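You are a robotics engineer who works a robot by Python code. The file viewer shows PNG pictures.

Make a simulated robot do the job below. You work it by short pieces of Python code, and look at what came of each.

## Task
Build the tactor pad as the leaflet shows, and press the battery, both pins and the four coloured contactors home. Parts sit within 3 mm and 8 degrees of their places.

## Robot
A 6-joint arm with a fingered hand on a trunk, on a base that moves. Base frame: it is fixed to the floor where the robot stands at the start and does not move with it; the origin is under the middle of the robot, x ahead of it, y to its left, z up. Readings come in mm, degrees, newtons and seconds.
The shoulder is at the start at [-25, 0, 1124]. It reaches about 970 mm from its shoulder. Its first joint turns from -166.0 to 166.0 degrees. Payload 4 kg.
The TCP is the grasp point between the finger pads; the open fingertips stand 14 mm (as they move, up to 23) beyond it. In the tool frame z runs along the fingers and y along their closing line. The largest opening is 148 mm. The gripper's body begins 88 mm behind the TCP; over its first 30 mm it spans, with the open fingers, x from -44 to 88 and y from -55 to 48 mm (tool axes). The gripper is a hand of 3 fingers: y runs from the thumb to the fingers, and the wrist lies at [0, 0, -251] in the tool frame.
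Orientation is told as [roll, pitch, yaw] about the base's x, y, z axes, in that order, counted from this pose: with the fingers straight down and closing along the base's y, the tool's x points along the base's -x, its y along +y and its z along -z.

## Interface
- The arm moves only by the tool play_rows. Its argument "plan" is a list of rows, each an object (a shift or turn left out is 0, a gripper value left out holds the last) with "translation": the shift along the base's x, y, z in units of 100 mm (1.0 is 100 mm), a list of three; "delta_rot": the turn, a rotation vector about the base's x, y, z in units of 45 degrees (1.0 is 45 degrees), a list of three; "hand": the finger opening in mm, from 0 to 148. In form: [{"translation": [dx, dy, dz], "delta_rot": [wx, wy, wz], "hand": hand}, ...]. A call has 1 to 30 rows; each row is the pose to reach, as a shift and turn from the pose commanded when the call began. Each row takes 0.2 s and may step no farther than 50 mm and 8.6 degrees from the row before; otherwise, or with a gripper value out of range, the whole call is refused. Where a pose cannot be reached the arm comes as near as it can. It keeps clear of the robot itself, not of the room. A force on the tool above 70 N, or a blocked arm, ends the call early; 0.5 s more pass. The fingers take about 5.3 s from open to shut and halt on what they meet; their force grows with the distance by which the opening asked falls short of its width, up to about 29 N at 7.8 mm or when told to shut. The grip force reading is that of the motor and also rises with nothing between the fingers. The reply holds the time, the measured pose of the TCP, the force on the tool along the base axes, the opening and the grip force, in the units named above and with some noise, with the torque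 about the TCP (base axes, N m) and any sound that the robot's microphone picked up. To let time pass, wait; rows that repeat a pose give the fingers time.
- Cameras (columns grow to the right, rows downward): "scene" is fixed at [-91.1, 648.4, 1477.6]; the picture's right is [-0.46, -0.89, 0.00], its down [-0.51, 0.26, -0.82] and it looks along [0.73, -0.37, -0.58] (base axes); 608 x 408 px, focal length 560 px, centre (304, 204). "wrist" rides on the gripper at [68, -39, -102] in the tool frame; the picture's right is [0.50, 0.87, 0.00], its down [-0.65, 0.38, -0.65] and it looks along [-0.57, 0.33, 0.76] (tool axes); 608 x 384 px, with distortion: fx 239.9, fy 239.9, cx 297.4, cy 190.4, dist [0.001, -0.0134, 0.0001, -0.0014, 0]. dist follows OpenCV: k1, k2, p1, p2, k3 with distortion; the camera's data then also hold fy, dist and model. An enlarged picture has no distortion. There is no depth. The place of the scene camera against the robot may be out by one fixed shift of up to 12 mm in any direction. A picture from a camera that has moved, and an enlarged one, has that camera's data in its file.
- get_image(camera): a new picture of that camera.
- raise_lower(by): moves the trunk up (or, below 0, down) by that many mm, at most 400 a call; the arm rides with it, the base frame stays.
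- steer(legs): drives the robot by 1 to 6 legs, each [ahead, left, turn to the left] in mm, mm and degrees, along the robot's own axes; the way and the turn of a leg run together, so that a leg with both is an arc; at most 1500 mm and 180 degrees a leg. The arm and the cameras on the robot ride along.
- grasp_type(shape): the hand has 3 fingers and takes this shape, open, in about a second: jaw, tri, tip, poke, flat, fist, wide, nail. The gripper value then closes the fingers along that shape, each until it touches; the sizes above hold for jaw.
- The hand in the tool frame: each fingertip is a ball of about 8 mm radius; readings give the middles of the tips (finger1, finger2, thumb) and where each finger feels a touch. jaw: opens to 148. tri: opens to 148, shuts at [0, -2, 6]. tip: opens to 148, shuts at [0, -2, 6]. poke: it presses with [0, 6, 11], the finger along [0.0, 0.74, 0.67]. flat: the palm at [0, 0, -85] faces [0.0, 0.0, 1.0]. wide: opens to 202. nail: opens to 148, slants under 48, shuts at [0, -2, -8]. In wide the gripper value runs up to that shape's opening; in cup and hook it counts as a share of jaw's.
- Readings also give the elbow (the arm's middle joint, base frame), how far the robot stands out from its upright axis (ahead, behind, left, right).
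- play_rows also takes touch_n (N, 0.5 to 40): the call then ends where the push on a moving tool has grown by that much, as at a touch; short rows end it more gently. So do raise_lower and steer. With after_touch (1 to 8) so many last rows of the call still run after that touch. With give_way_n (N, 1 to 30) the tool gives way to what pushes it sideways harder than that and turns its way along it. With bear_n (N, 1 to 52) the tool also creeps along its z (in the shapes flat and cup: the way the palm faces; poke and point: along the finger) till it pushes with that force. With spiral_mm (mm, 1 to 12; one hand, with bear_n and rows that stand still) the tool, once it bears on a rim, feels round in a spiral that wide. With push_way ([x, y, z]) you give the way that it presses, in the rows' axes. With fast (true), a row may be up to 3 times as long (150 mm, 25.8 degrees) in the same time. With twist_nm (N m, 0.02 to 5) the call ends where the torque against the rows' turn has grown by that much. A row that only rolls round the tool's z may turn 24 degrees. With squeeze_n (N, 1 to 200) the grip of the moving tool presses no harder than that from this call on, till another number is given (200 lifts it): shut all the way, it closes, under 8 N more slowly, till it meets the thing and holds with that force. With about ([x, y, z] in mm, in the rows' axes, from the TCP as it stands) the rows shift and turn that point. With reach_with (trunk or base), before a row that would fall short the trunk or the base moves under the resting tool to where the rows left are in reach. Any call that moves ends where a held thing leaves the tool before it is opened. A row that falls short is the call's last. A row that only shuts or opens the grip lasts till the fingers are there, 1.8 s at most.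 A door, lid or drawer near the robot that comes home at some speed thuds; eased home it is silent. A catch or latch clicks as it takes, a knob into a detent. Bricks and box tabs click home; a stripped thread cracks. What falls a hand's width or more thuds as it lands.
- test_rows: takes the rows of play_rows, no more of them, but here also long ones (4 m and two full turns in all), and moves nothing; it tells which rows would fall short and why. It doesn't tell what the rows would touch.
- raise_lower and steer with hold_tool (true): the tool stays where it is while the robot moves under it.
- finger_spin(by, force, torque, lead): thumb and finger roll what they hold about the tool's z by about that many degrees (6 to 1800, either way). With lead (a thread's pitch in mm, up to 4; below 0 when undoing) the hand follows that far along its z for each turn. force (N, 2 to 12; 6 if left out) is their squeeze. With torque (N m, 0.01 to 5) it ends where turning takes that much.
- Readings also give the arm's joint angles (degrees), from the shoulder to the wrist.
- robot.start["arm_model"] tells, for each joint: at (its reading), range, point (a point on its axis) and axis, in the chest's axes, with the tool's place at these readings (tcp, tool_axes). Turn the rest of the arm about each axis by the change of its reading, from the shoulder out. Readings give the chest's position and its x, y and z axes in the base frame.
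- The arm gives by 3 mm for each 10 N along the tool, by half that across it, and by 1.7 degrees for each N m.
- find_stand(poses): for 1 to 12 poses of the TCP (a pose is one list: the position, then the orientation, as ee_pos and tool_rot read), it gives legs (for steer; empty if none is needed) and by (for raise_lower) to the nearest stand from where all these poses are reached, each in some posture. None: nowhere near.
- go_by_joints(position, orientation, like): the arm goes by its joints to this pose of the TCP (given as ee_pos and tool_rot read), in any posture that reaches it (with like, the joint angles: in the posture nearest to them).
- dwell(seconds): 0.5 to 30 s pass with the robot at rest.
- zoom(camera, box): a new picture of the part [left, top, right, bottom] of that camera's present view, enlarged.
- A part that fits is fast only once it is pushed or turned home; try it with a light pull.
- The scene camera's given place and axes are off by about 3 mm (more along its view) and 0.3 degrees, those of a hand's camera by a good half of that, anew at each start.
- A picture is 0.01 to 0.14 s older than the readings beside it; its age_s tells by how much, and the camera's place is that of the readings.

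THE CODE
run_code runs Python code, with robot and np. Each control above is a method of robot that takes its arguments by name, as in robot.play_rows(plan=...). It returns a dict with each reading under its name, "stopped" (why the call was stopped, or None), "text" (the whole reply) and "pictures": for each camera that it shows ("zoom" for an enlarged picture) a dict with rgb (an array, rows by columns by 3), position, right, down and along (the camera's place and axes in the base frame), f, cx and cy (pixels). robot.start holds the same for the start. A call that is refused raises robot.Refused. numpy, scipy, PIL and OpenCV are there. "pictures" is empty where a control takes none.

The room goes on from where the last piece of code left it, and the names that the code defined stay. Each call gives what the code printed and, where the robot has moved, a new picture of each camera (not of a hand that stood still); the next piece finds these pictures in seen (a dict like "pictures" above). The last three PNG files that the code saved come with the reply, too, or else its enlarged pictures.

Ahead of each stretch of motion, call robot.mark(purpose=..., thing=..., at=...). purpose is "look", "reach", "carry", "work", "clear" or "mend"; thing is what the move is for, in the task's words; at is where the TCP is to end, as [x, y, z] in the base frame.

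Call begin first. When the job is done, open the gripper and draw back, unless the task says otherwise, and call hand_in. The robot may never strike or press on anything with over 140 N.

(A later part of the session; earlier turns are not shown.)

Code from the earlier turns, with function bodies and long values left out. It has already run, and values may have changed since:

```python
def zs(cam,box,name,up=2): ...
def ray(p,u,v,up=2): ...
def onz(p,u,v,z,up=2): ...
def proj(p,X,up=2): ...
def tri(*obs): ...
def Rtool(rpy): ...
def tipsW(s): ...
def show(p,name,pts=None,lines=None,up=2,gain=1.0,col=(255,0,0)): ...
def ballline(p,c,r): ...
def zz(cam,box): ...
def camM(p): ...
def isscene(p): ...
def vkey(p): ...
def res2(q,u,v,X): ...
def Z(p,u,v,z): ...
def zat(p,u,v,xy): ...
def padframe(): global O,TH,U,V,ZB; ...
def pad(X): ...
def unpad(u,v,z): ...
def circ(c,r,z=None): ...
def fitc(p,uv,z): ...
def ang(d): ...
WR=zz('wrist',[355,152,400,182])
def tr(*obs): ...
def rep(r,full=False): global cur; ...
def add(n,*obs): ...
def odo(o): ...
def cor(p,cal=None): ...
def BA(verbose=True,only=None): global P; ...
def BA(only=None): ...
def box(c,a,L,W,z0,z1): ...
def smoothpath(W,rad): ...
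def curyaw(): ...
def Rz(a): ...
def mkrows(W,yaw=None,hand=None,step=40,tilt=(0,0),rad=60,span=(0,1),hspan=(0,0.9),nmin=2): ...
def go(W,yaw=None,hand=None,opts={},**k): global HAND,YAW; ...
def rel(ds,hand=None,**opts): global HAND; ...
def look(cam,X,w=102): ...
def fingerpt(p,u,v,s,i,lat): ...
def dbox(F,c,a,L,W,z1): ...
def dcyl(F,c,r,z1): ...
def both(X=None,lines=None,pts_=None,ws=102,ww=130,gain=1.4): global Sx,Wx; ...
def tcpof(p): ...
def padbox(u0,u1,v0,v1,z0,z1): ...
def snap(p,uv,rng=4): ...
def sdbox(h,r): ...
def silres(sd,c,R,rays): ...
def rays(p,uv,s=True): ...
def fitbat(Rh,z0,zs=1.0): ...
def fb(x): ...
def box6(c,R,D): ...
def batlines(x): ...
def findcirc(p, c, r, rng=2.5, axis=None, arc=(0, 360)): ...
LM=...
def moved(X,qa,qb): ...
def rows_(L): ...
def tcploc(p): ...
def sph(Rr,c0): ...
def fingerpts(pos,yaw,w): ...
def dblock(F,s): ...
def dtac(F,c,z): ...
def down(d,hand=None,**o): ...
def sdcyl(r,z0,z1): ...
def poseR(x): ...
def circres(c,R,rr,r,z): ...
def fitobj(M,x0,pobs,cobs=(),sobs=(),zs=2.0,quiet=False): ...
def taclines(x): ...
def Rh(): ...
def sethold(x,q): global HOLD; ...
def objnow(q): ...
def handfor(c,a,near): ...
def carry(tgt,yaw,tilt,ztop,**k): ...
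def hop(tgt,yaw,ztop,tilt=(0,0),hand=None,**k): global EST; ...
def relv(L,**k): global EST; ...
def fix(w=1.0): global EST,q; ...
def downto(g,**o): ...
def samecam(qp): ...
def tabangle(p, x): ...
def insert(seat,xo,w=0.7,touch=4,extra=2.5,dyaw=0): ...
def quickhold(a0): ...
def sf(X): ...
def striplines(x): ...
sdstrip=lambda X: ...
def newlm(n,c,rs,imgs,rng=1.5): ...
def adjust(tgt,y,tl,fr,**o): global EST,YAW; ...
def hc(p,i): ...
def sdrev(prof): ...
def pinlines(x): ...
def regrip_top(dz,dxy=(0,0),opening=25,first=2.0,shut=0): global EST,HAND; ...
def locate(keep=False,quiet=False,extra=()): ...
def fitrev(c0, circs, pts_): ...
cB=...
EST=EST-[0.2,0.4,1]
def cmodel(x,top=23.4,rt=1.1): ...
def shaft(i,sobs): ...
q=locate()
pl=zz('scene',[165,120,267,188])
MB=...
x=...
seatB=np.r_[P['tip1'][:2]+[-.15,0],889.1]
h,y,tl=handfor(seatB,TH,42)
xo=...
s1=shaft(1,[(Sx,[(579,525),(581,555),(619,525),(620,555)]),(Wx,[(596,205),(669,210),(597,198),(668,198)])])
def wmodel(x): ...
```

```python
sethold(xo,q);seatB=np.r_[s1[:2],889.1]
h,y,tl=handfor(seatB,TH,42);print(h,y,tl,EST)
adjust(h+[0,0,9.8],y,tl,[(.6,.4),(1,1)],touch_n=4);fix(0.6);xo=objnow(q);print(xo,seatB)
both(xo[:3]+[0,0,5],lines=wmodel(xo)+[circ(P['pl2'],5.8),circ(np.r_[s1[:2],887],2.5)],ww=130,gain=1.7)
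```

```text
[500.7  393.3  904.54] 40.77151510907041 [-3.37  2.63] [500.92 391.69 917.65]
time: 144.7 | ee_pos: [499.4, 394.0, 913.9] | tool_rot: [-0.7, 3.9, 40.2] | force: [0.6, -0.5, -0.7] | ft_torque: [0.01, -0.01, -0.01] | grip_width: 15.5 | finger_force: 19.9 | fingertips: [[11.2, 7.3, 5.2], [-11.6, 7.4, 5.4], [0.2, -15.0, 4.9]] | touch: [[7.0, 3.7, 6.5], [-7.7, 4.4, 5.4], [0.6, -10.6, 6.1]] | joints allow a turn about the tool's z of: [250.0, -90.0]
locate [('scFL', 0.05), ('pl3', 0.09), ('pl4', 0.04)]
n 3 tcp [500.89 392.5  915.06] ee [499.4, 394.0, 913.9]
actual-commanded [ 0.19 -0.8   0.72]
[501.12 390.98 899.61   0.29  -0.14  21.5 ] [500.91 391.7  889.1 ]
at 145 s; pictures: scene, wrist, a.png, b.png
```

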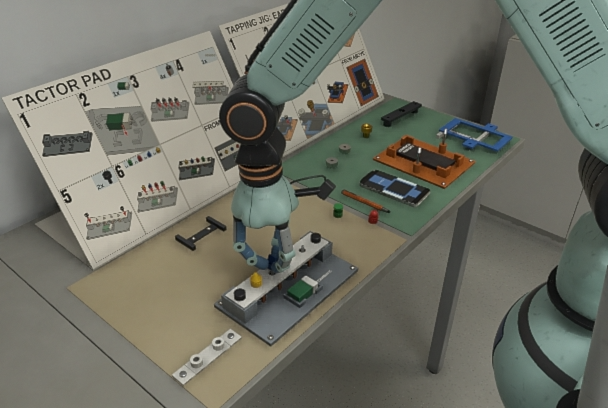

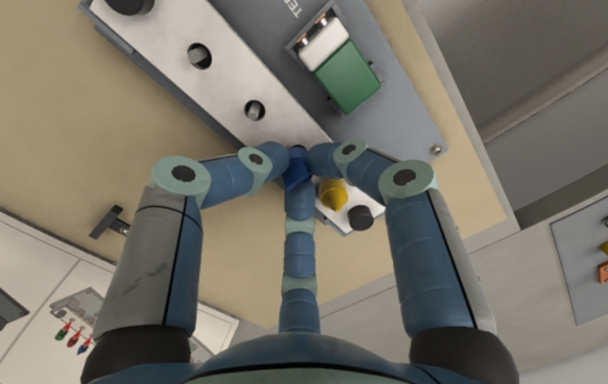

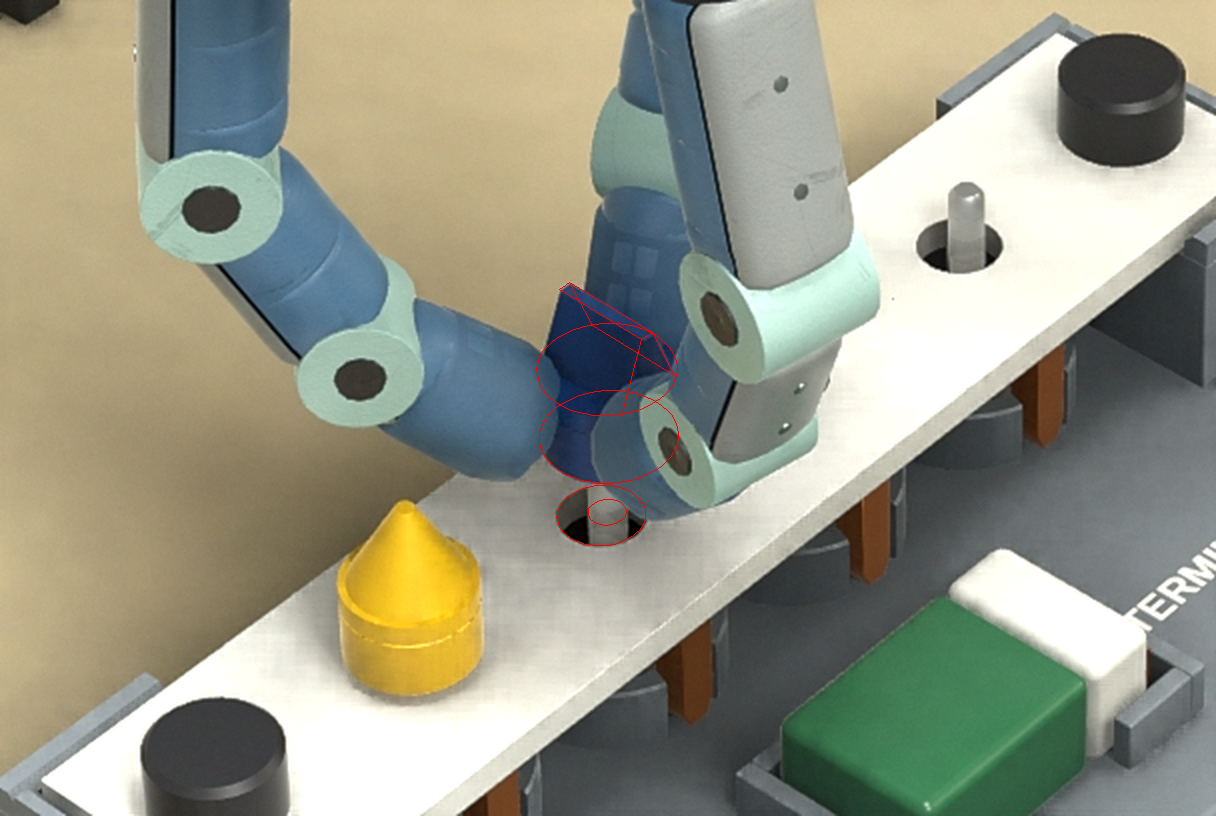

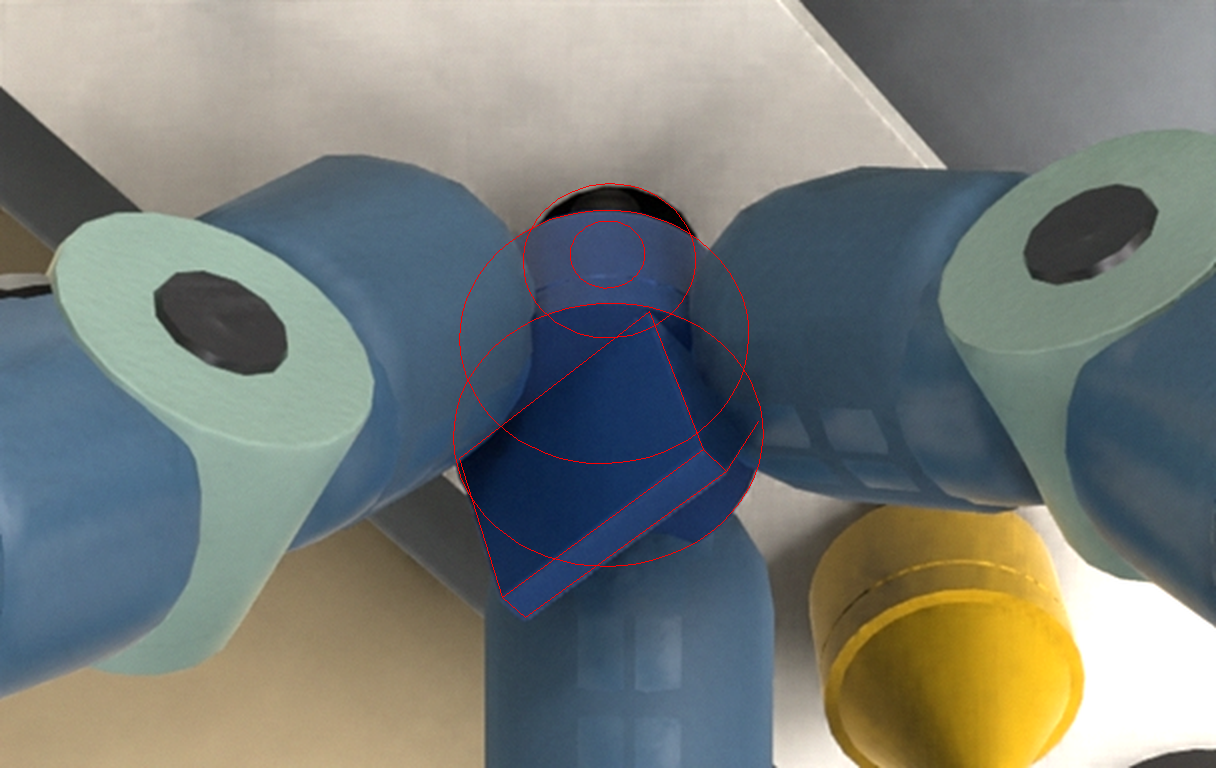

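```python
robot.mark(purpose='work',thing='blue contactor',at=[float(v) for v in h])
r=insert(seatB,xo,w=0.7,touch=11,extra=5.5,dyaw=0.4);fix(1.0)
both(seatB+[0,0,12],lines=wmodel(np.r_[seatB,0,0,TH]),ww=130,gain=1.7)
```

```text
time: 146.6 | ee_pos: [499.6, 395.8, 902.4] | tool_rot: [-0.7, 3.6, 40.8] | force: [1.1, 0.1, 6.9] | ft_torque: [-0.04, -0.02, 0.02] | grip_width: 16.0 | finger_force: 19.9 | fingertips: [[11.2, 7.3, 5.2], [-9.7, 5.1, 5.2], [-0.8, -16.3, 5.0]] | touch: [[6.6, 2.8, 4.3], [-5.7, 4.5, 3.8], [0.5, -10.8, 4.3]] | joints allow a turn about the tool's z of: [250.0, -90.0] | heard: snap
locate [('scFL', 0.07), ('pl3', 0.14), ('pl4', 0.09)]
n 3 tcp [500.95 394.18 902.82] ee [499.6, 395.8, 902.4]
actual-commanded [  0.14   1.36 -11.96]
at 147 s; pictures: scene, wrist, a.png, b.png
```

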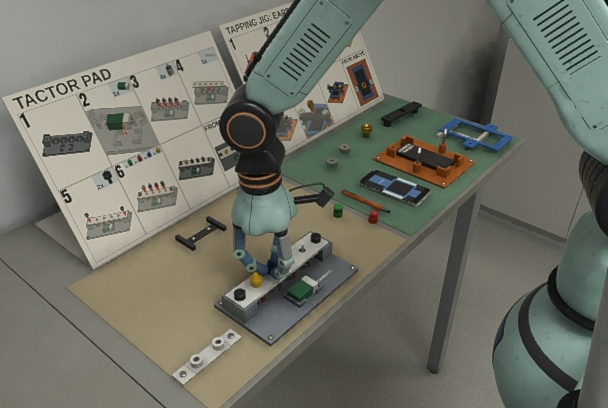

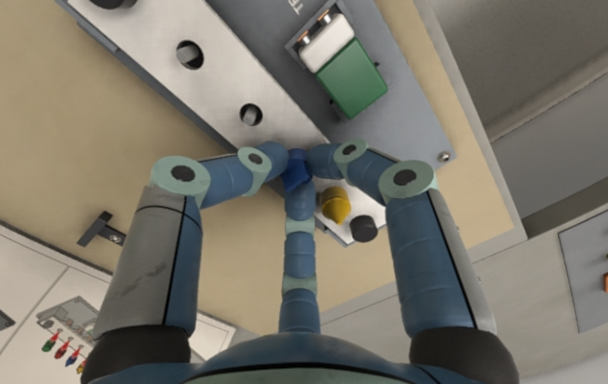

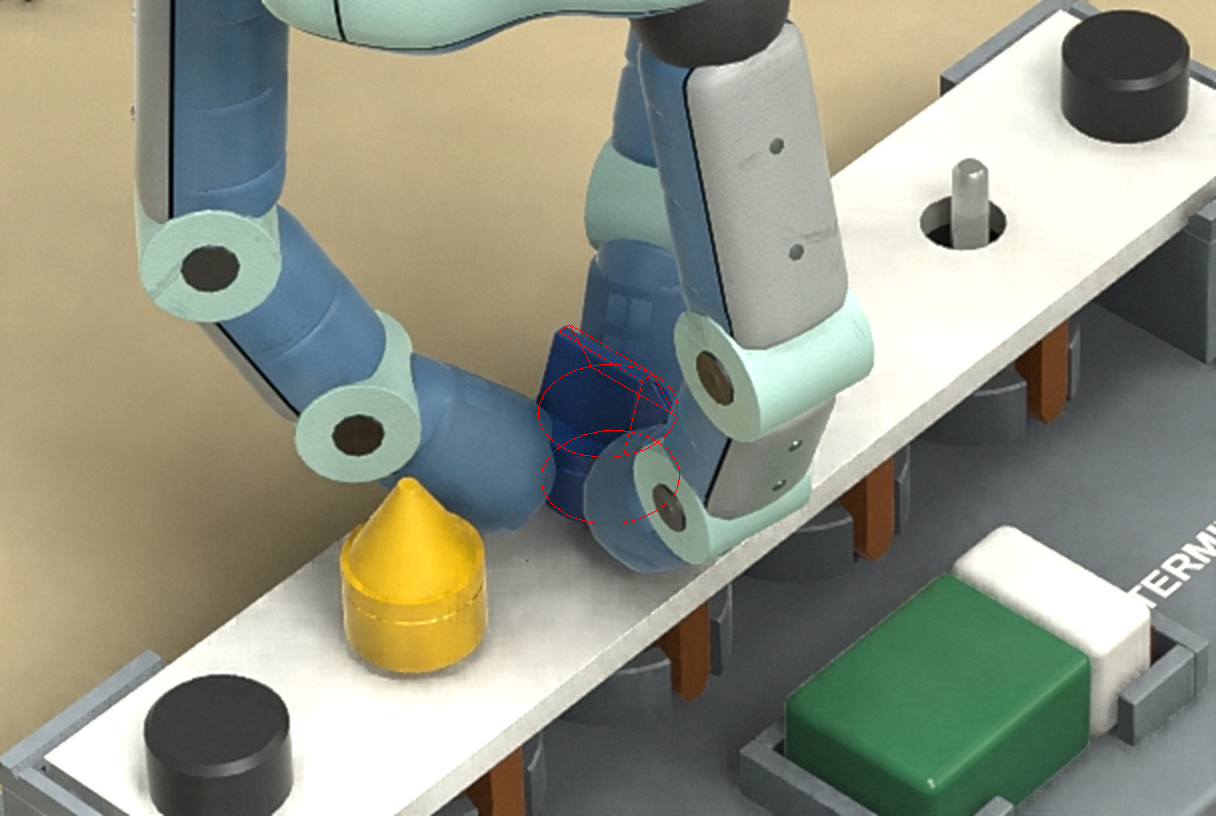

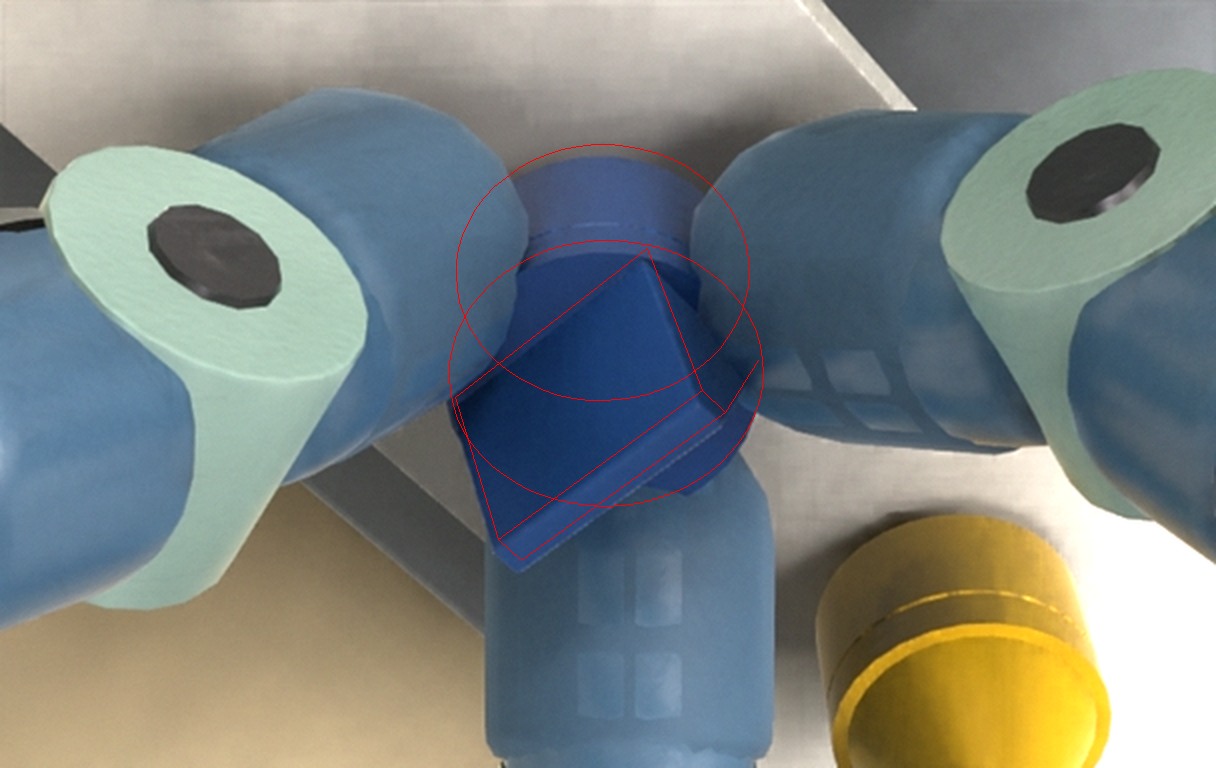

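```python
r=rel([[0,-.3,3],[0,-.5,5.5],[0,-.6,6.8],[0,-.6,7.7],[0,-.6,8.4]],touch_n=10);fix(1.0)
both(seatB+[0,0,12],lines=wmodel(np.r_[seatB,0,0,TH]),ww=130,gain=1.7)
show(cor(WR),'c.png',gain=1.5)
```

```text
time: 147.7 | ee_pos: [499.0, 395.0, 906.4] | tool_rot: [-0.7, 3.7, 40.8] | force: [0.7, -0.6, -0.1] | ft_torque: [-0.01, -0.01, -0.01] | grip_width: 15.9 | finger_force: 20.2 | fingertips: [[10.6, 6.1, 4.8], [-11.6, 6.0, 5.6], [-0.4, -15.6, 5.1]] | touch: [[7.5, 4.4, 5.3], [-6.2, 4.3, 4.9], [0.5, -10.5, 6.0]] | joints allow a turn about the tool's z of: [250.0, -90.0] | heard: pop
locate [('scFL', 0.06), ('pl3', 0.12), ('pl4', 0.08)]
n 3 tcp [500.31 393.39 907.78] ee [499.0, 395.0, 906.4]
actual-commanded [-0.64 -0.8   4.96]
at 148 s; pictures: scene, wrist, a.png, b.png, c.png
```

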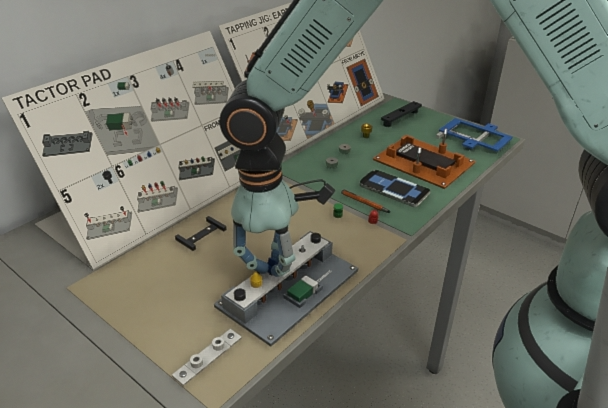

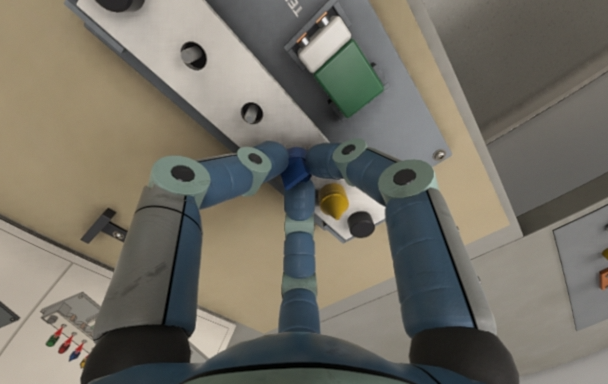

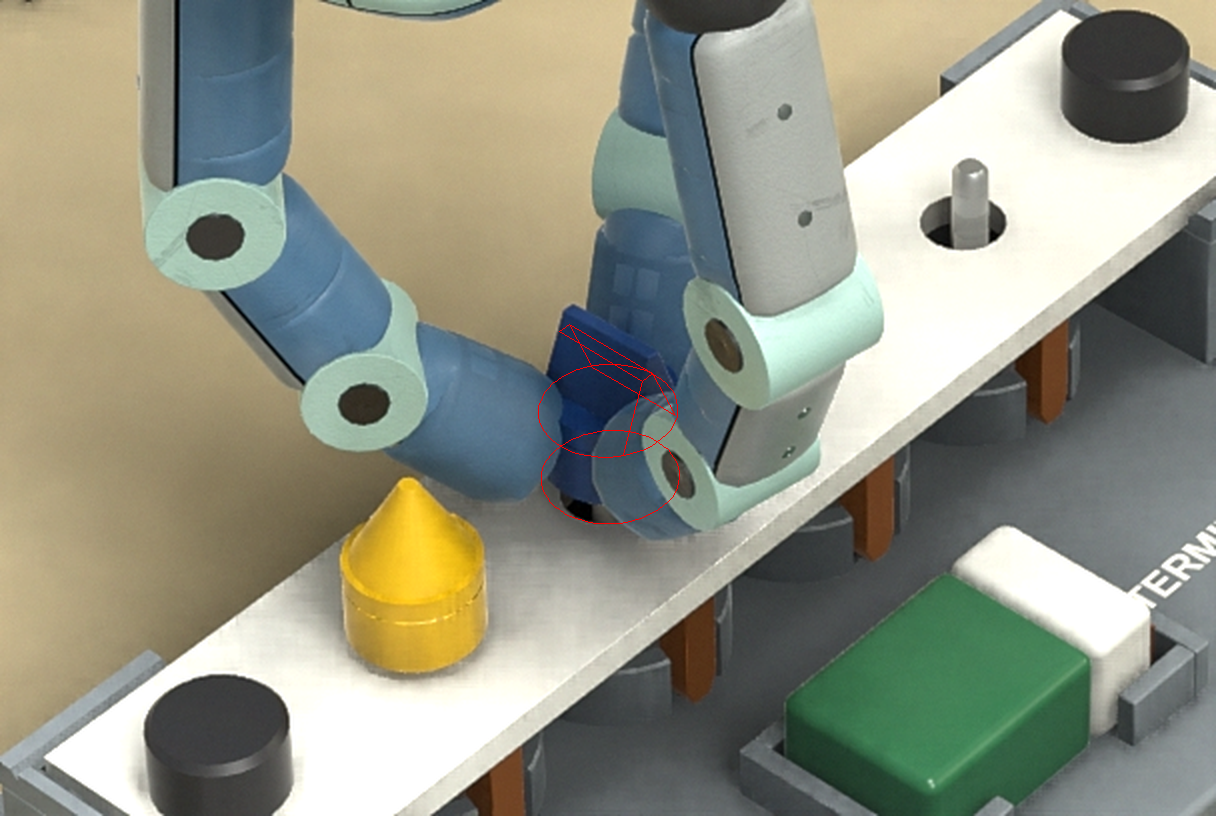

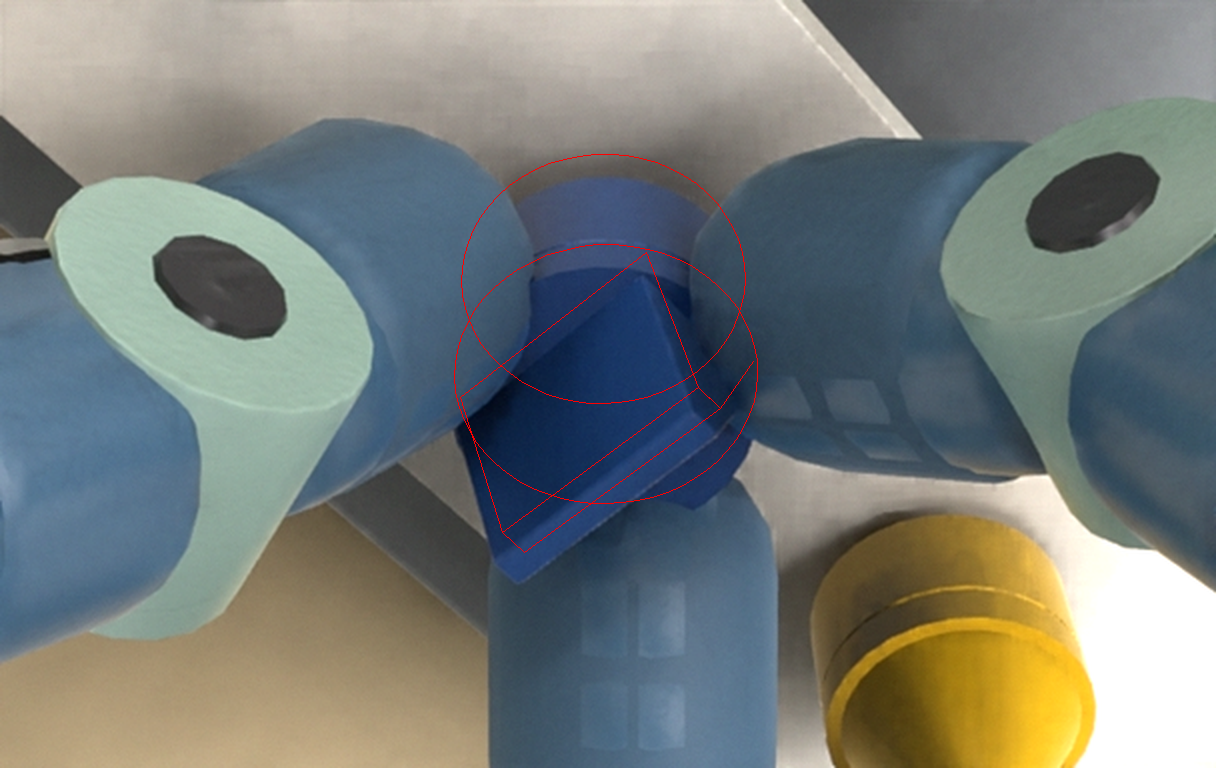

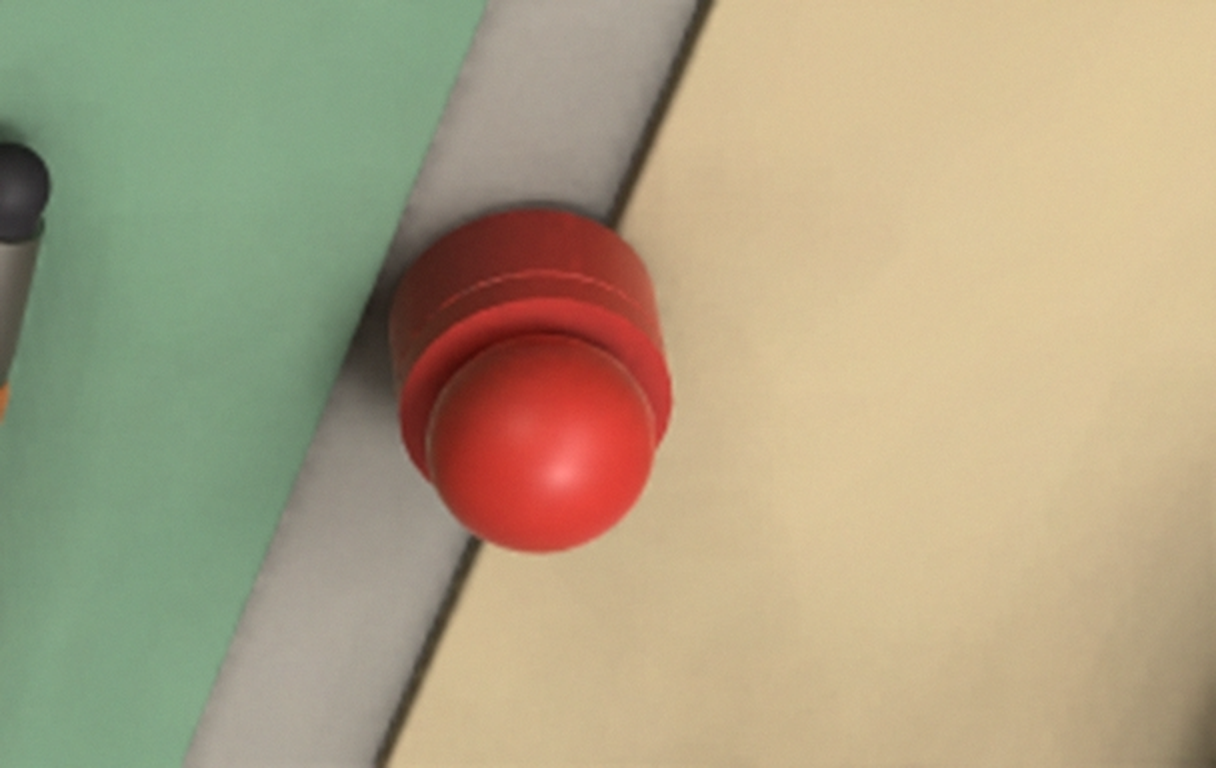

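```python
robot.mark(purpose='mend',thing='blue contactor',at=[float(v) for v in h])
r=relv([[0,0,3.5],[0,0,7]]);fix(0.6);xo=objnow(q);print(xo,seatB)
both(xo[:3]+[0,0,5],lines=wmodel(xo)+[circ(P['pl2'],5.8),circ(np.r_[s1[:2],887],2.5)],ww=130,gain=1.7)
```

```text
time: 148.4 | ee_pos: [499.1, 393.6, 914.5] | tool_rot: [-0.7, 3.7, 40.8] | force: [-0.2, 0.7, -0.3] | ft_torque: [-0.01, 0.0, -0.02] | grip_width: 15.6 | finger_force: 20.6 | fingertips: [[10.6, 6.1, 4.8], [-11.6, 6.0, 5.6], [-0.4, -15.6, 5.1]] | touch: [[7.0, 2.9, 5.1], [-5.7, 4.2, 4.7], [-0.5, -11.3, 6.5]] | joints allow a turn about the tool's z of: [250.0, -90.0]
locate [('scFL', 0.04), ('pl3', 0.09), ('pl4', 0.09)]
n 3 tcp [500.51 393.3  914.72] ee [499.1, 393.6, 914.5]
actual-commanded [ 0.2  -0.09 -0.06]
[500.79 391.82 899.26   0.43  -0.29  22.1 ] [500.91 391.7  889.1 ]
at 148 s; pictures: scene, wrist, a.png, b.png
```

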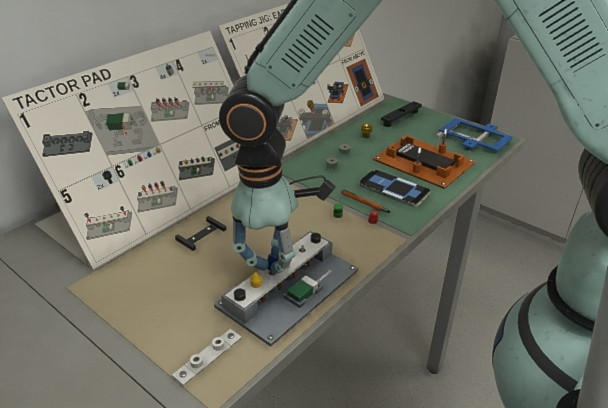

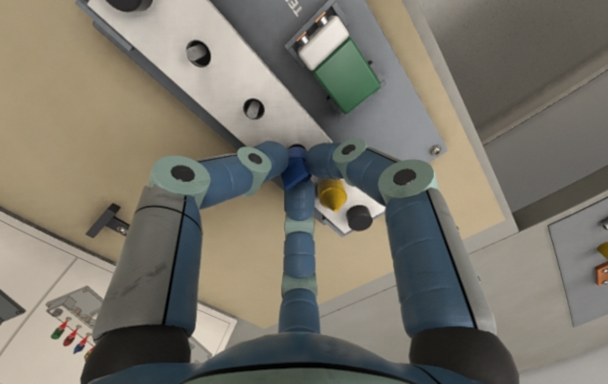

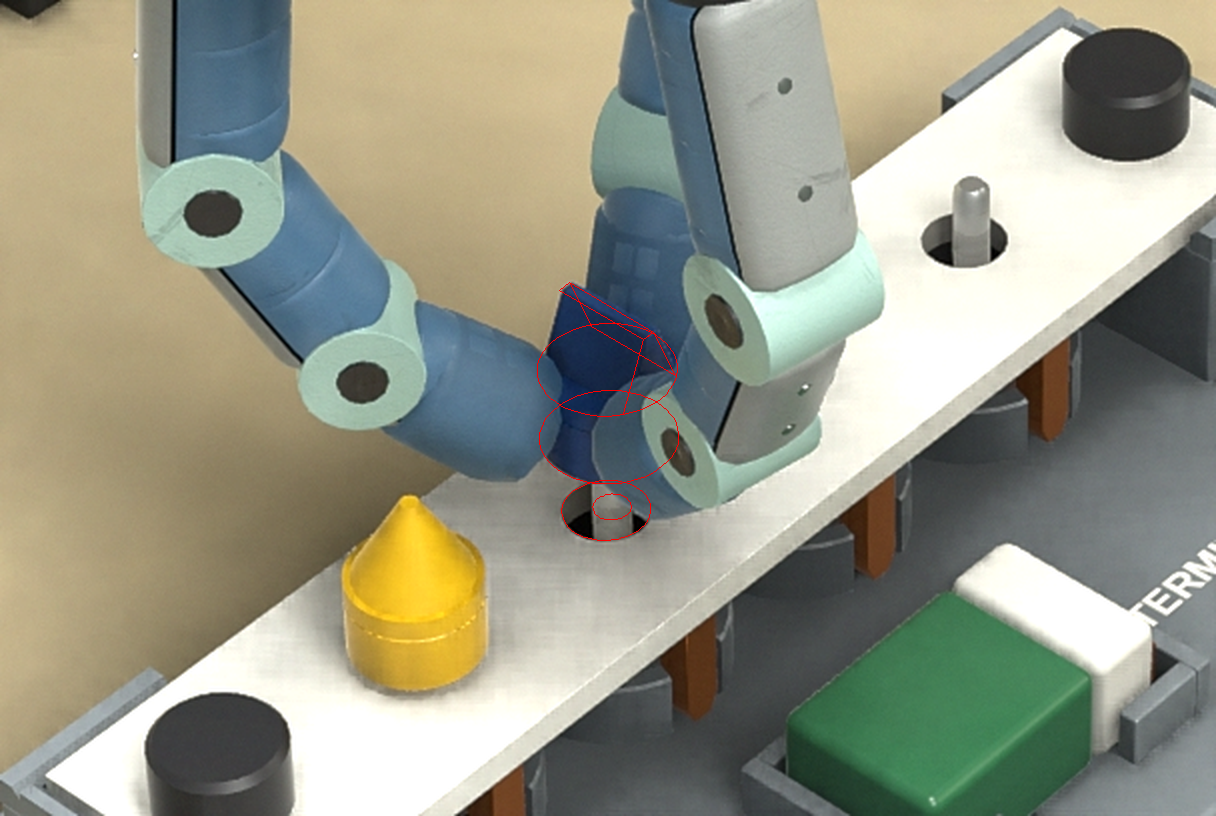

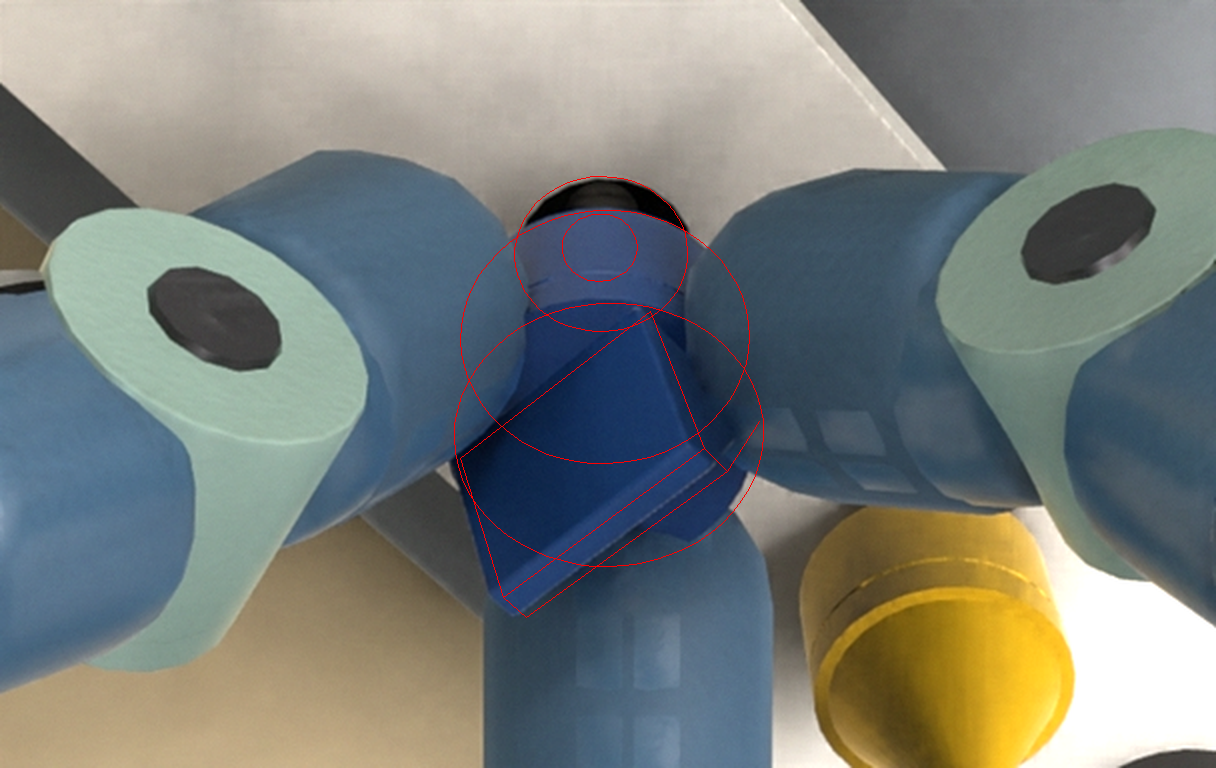

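```python
r=rel([[0,-0.2,-d] for d in np.arange(2,20.1,2.25)],touch_n=14);fix(1.0)
both(seatB+[0,0,12],lines=wmodel(np.r_[seatB,0,0,TH]),ww=130,gain=1.7)
```

```text
time: 150.9 | ee_pos: [500.1, 394.7, 903.5] | tool_rot: [-0.6, 3.8, 40.9] | force: [-0.9, 0.1, 6.1] | ft_torque: [-0.02, -0.01, -0.01] | grip_width: 16.5 | finger_force: 20.0 | fingertips: [[10.6, 6.1, 4.8], [-9.1, 5.9, 5.4], [0.1, -16.0, 5.5]] | touch: [[7.4, 2.9, 5.5], [-6.3, 3.0, 5.2], [0.3, -10.3, 4.9]] | joints allow a turn about the tool's z of: [250.0, -90.0] | heard: snap | stopped in row 9: the force on the tool changed by as much as was asked; the commanded pose now lies on the row's line, as far along as the tool got
locate [('scFL', 0.04), ('pl3', 0.14), ('pl4', 0.06)]
n 3 tcp [500.89 393.88 903.85] ee [500.1, 394.7, 903.5]
actual-commanded [  0.46   0.55 -10.89]
at 151 s; pictures: scene, wrist, a.png, b.png
```

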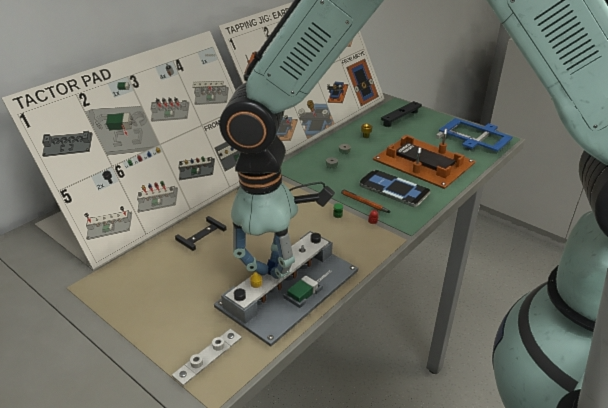

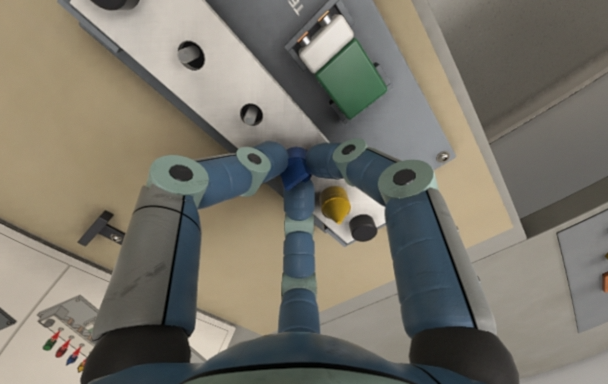

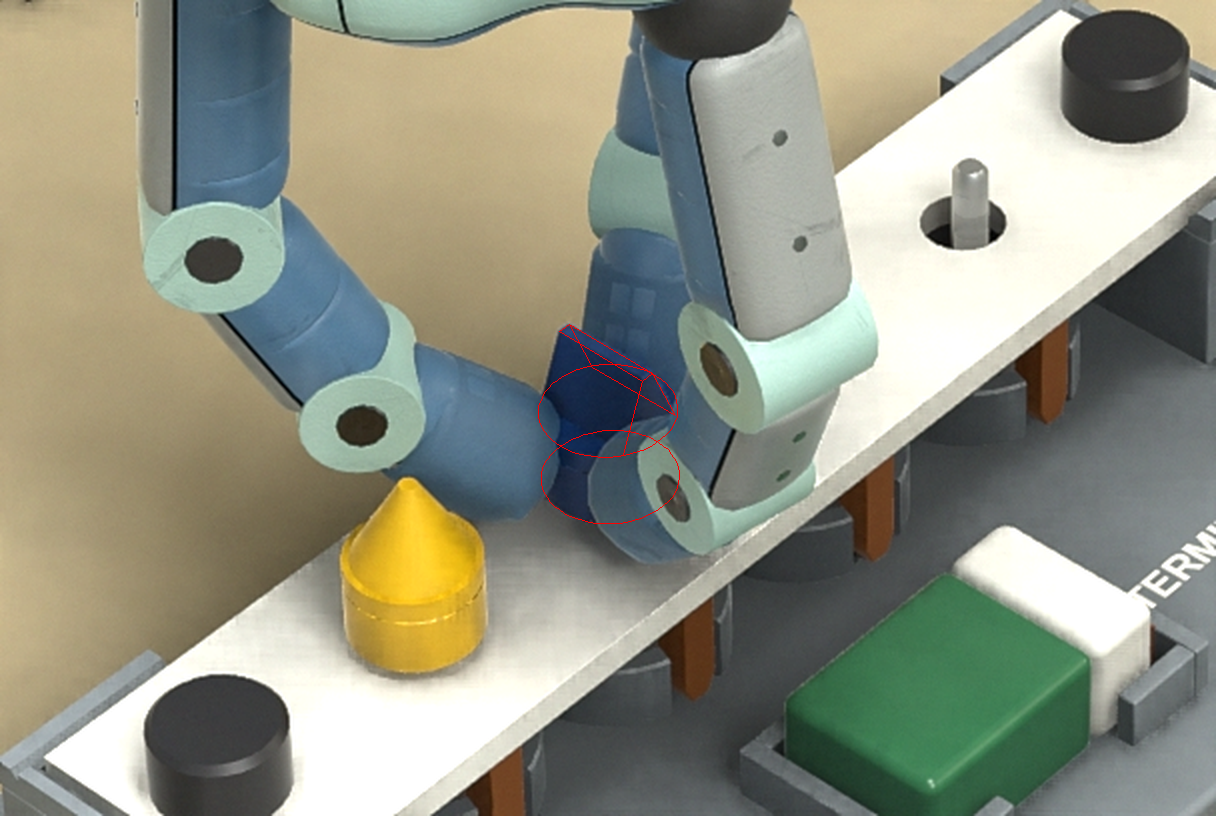

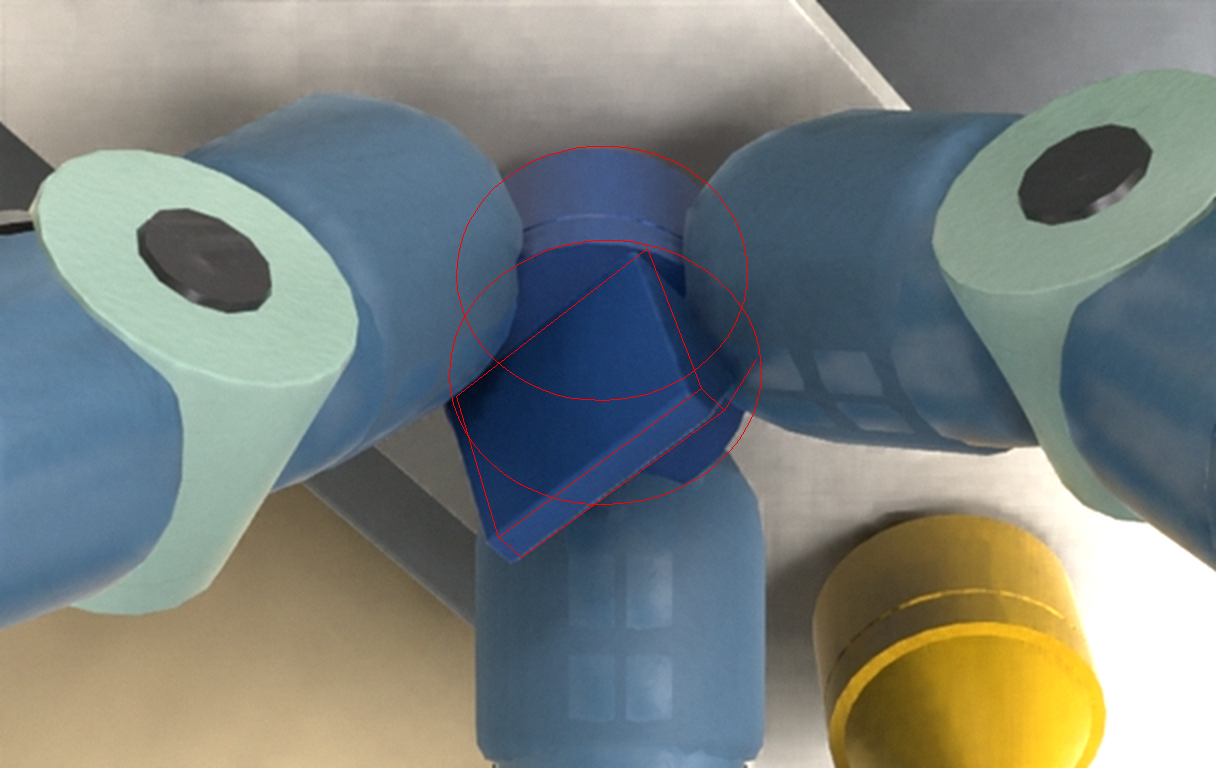

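```python
robot.mark(purpose='work',thing='blue contactor',at=[float(v) for v in EST+[0,0,1]])
r=rel([[0,-.2,2.6]])
f0=r['force'][2]
r=rel([[0,0,d] for d in (0.6,1.1,1.6,2.0,2.4,2.8,3.2)],touch_n=float(np.clip(f0+2.0,1.5,5)));fix(1.0)
both(seatB+[0,0,12],lines=wmodel(np.r_[seatB,0,0,TH]),ww=130,gain=1.7)
```

```text
time: 151.3 | ee_pos: [498.7, 394.4, 904.0] | tool_rot: [-0.7, 3.7, 40.9] | force: [-0.3, 1.2, 2.0] | ft_torque: [0.01, -0.01, 0.01] | grip_width: 16.5 | finger_force: 20.9 | fingertips: [[10.6, 6.1, 4.8], [-10.7, 6.3, 4.7], [0.1, -16.0, 5.5]] | touch: [[7.2, 3.0, 4.8], [-7.8, 3.2, 4.9], [0.4, -11.7, 5.6]] | joints allow a turn about the tool's z of: [250.0, -90.0]
time: 153.0 | ee_pos: [498.9, 394.1, 903.5] | tool_rot: [-0.7, 3.7, 40.9] | force: [-0.5, 0.8, -3.6] | ft_torque: [0.03, 0.02, 0.01] | grip_width: 15.1 | finger_force: 20.5 | fingertips: [[10.6, 6.1, 4.8], [-10.7, 6.3, 4.7], [0.1, -16.0, 5.5]] | touch: [[6.4, 3.2, 5.2], [-7.2, 3.4, 5.8], [0.3, -10.5, 6.1]] | joints allow a turn about the tool's z of: [250.0, -90.0]
locate [('scFL', 0.07), ('pl3', 0.11), ('pl4', 0.05)]
n 3 tcp [500.37 393.28 905.45] ee [498.9, 394.1, 903.5]
actual-commanded [-0.52 -0.6   1.6 ]
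at 153 s; pictures: scene, wrist, a.png, b.png
```

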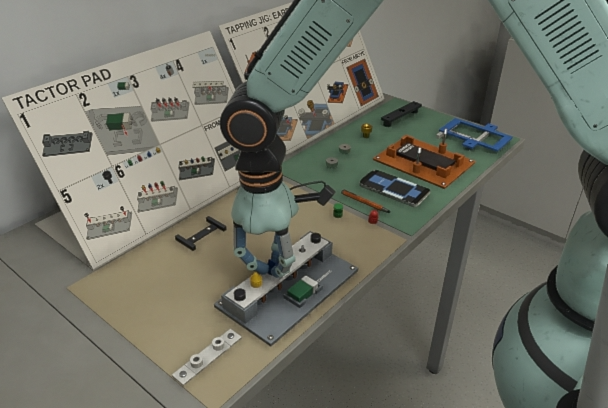

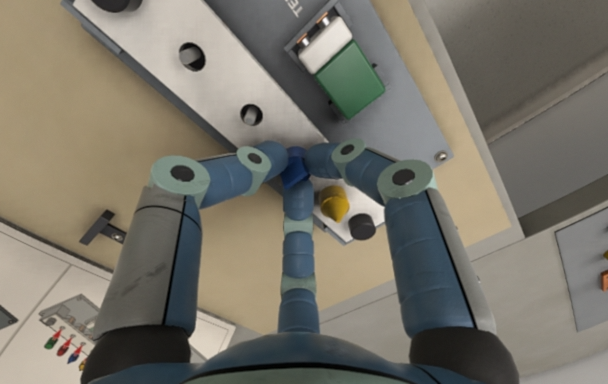

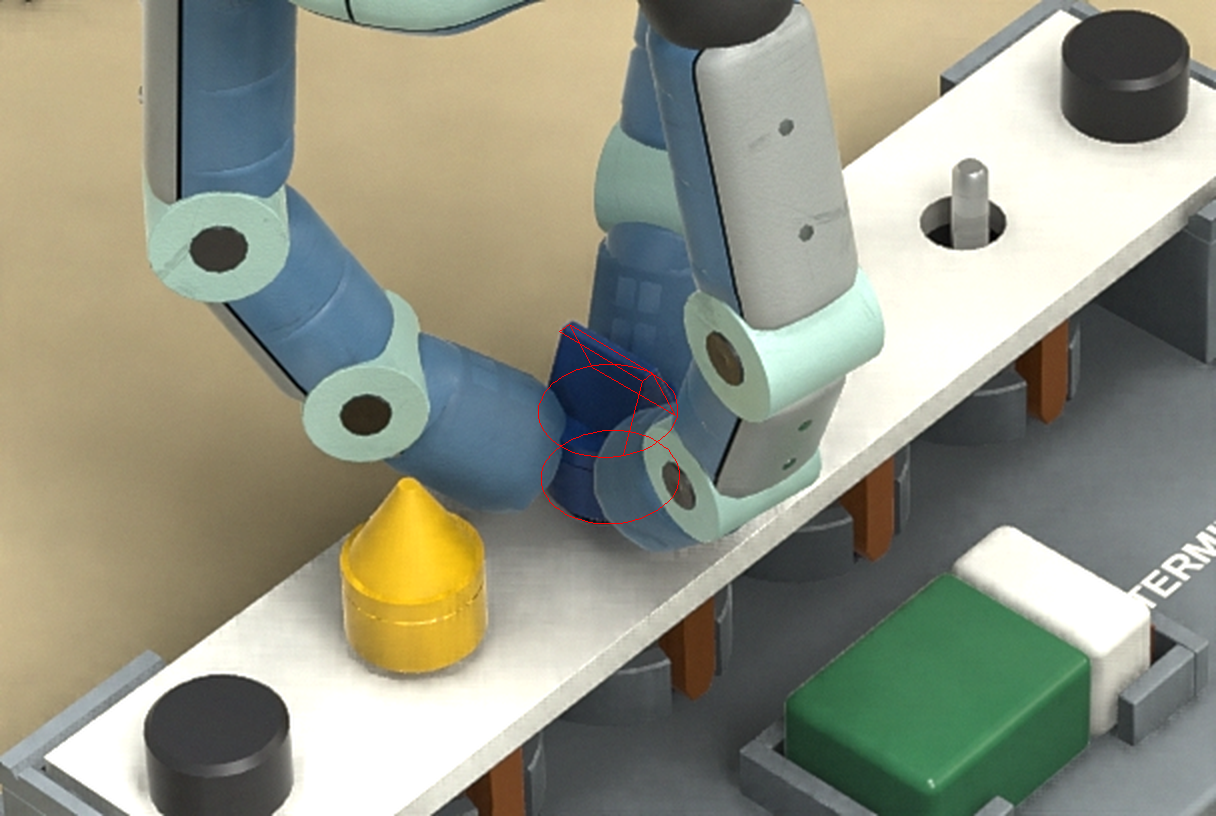

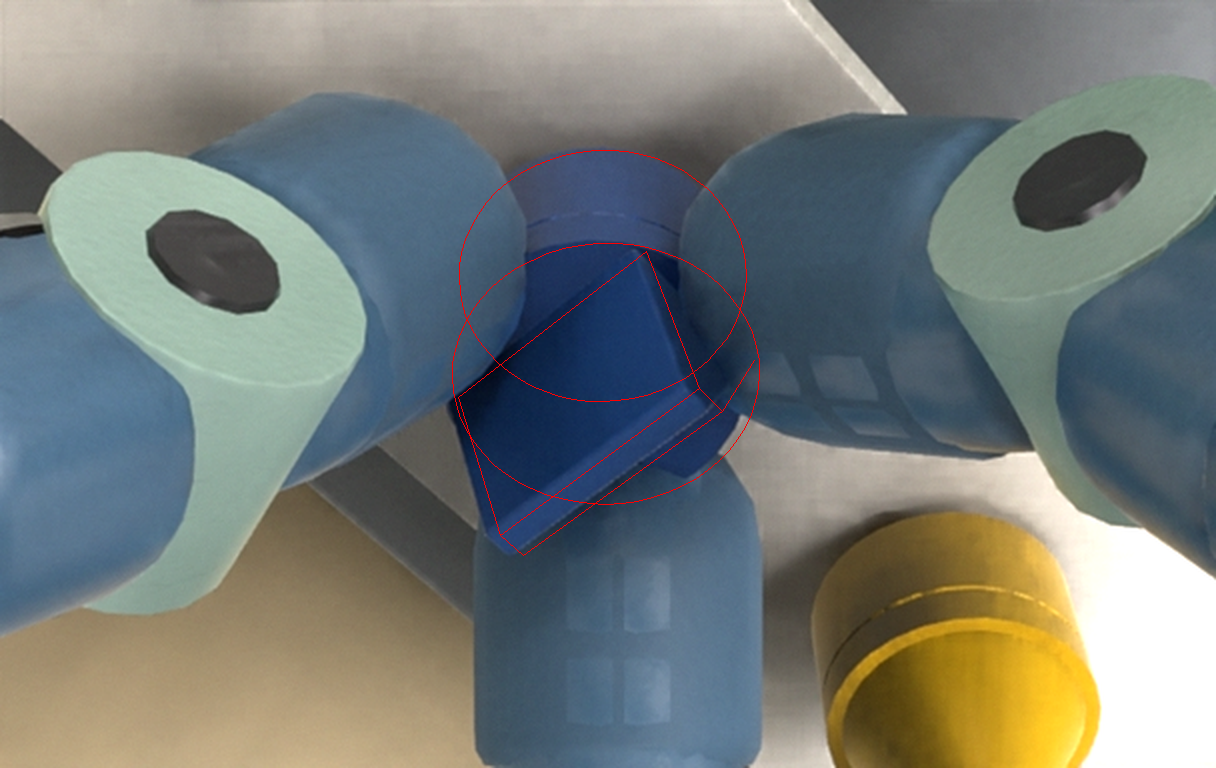

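```python
robot.mark(purpose='clear',thing='blue contactor',at=[float(v) for v in EST+[0,0,35]])
rel([[0,0,-1.3]],hand=27)
Sr=look('scene',P['rball']-[0,0,5],102);show(cor(Sr),'c.png',gain=1.5)
fix(1.0);both(seatB+[0,0,12],lines=wmodel(np.r_[seatB,0,0,TH]),ww=130,gain=1.7)
```

```text
time: 153.6 | ee_pos: [499.0, 394.1, 903.8] | tool_rot: [-0.7, 3.7, 40.9] | force: [-1.3, 0.7, -0.2] | ft_torque: [0.02, -0.01, -0.02] | grip_width: 18.3 | finger_force: 0.1 | fingertips: [[13.2, 6.5, 5.8], [-13.2, 7.1, 5.1], [0.4, -18.4, 6.3]] | touch: [[7.2, 2.3, 6.8], -, -] | joints allow a turn about the tool's z of: [250.0, -90.0]
locate [('scFL', 0.08), ('pl3', 0.11), ('pl4', 0.05)]
n 3 tcp [500.91 393.2  905.59] ee [499.0, 394.1, 903.8]
actual-commanded [ 0.54 -0.08  0.15]
at 154 s; pictures: scene, wrist, c.png, a.png, b.png
```

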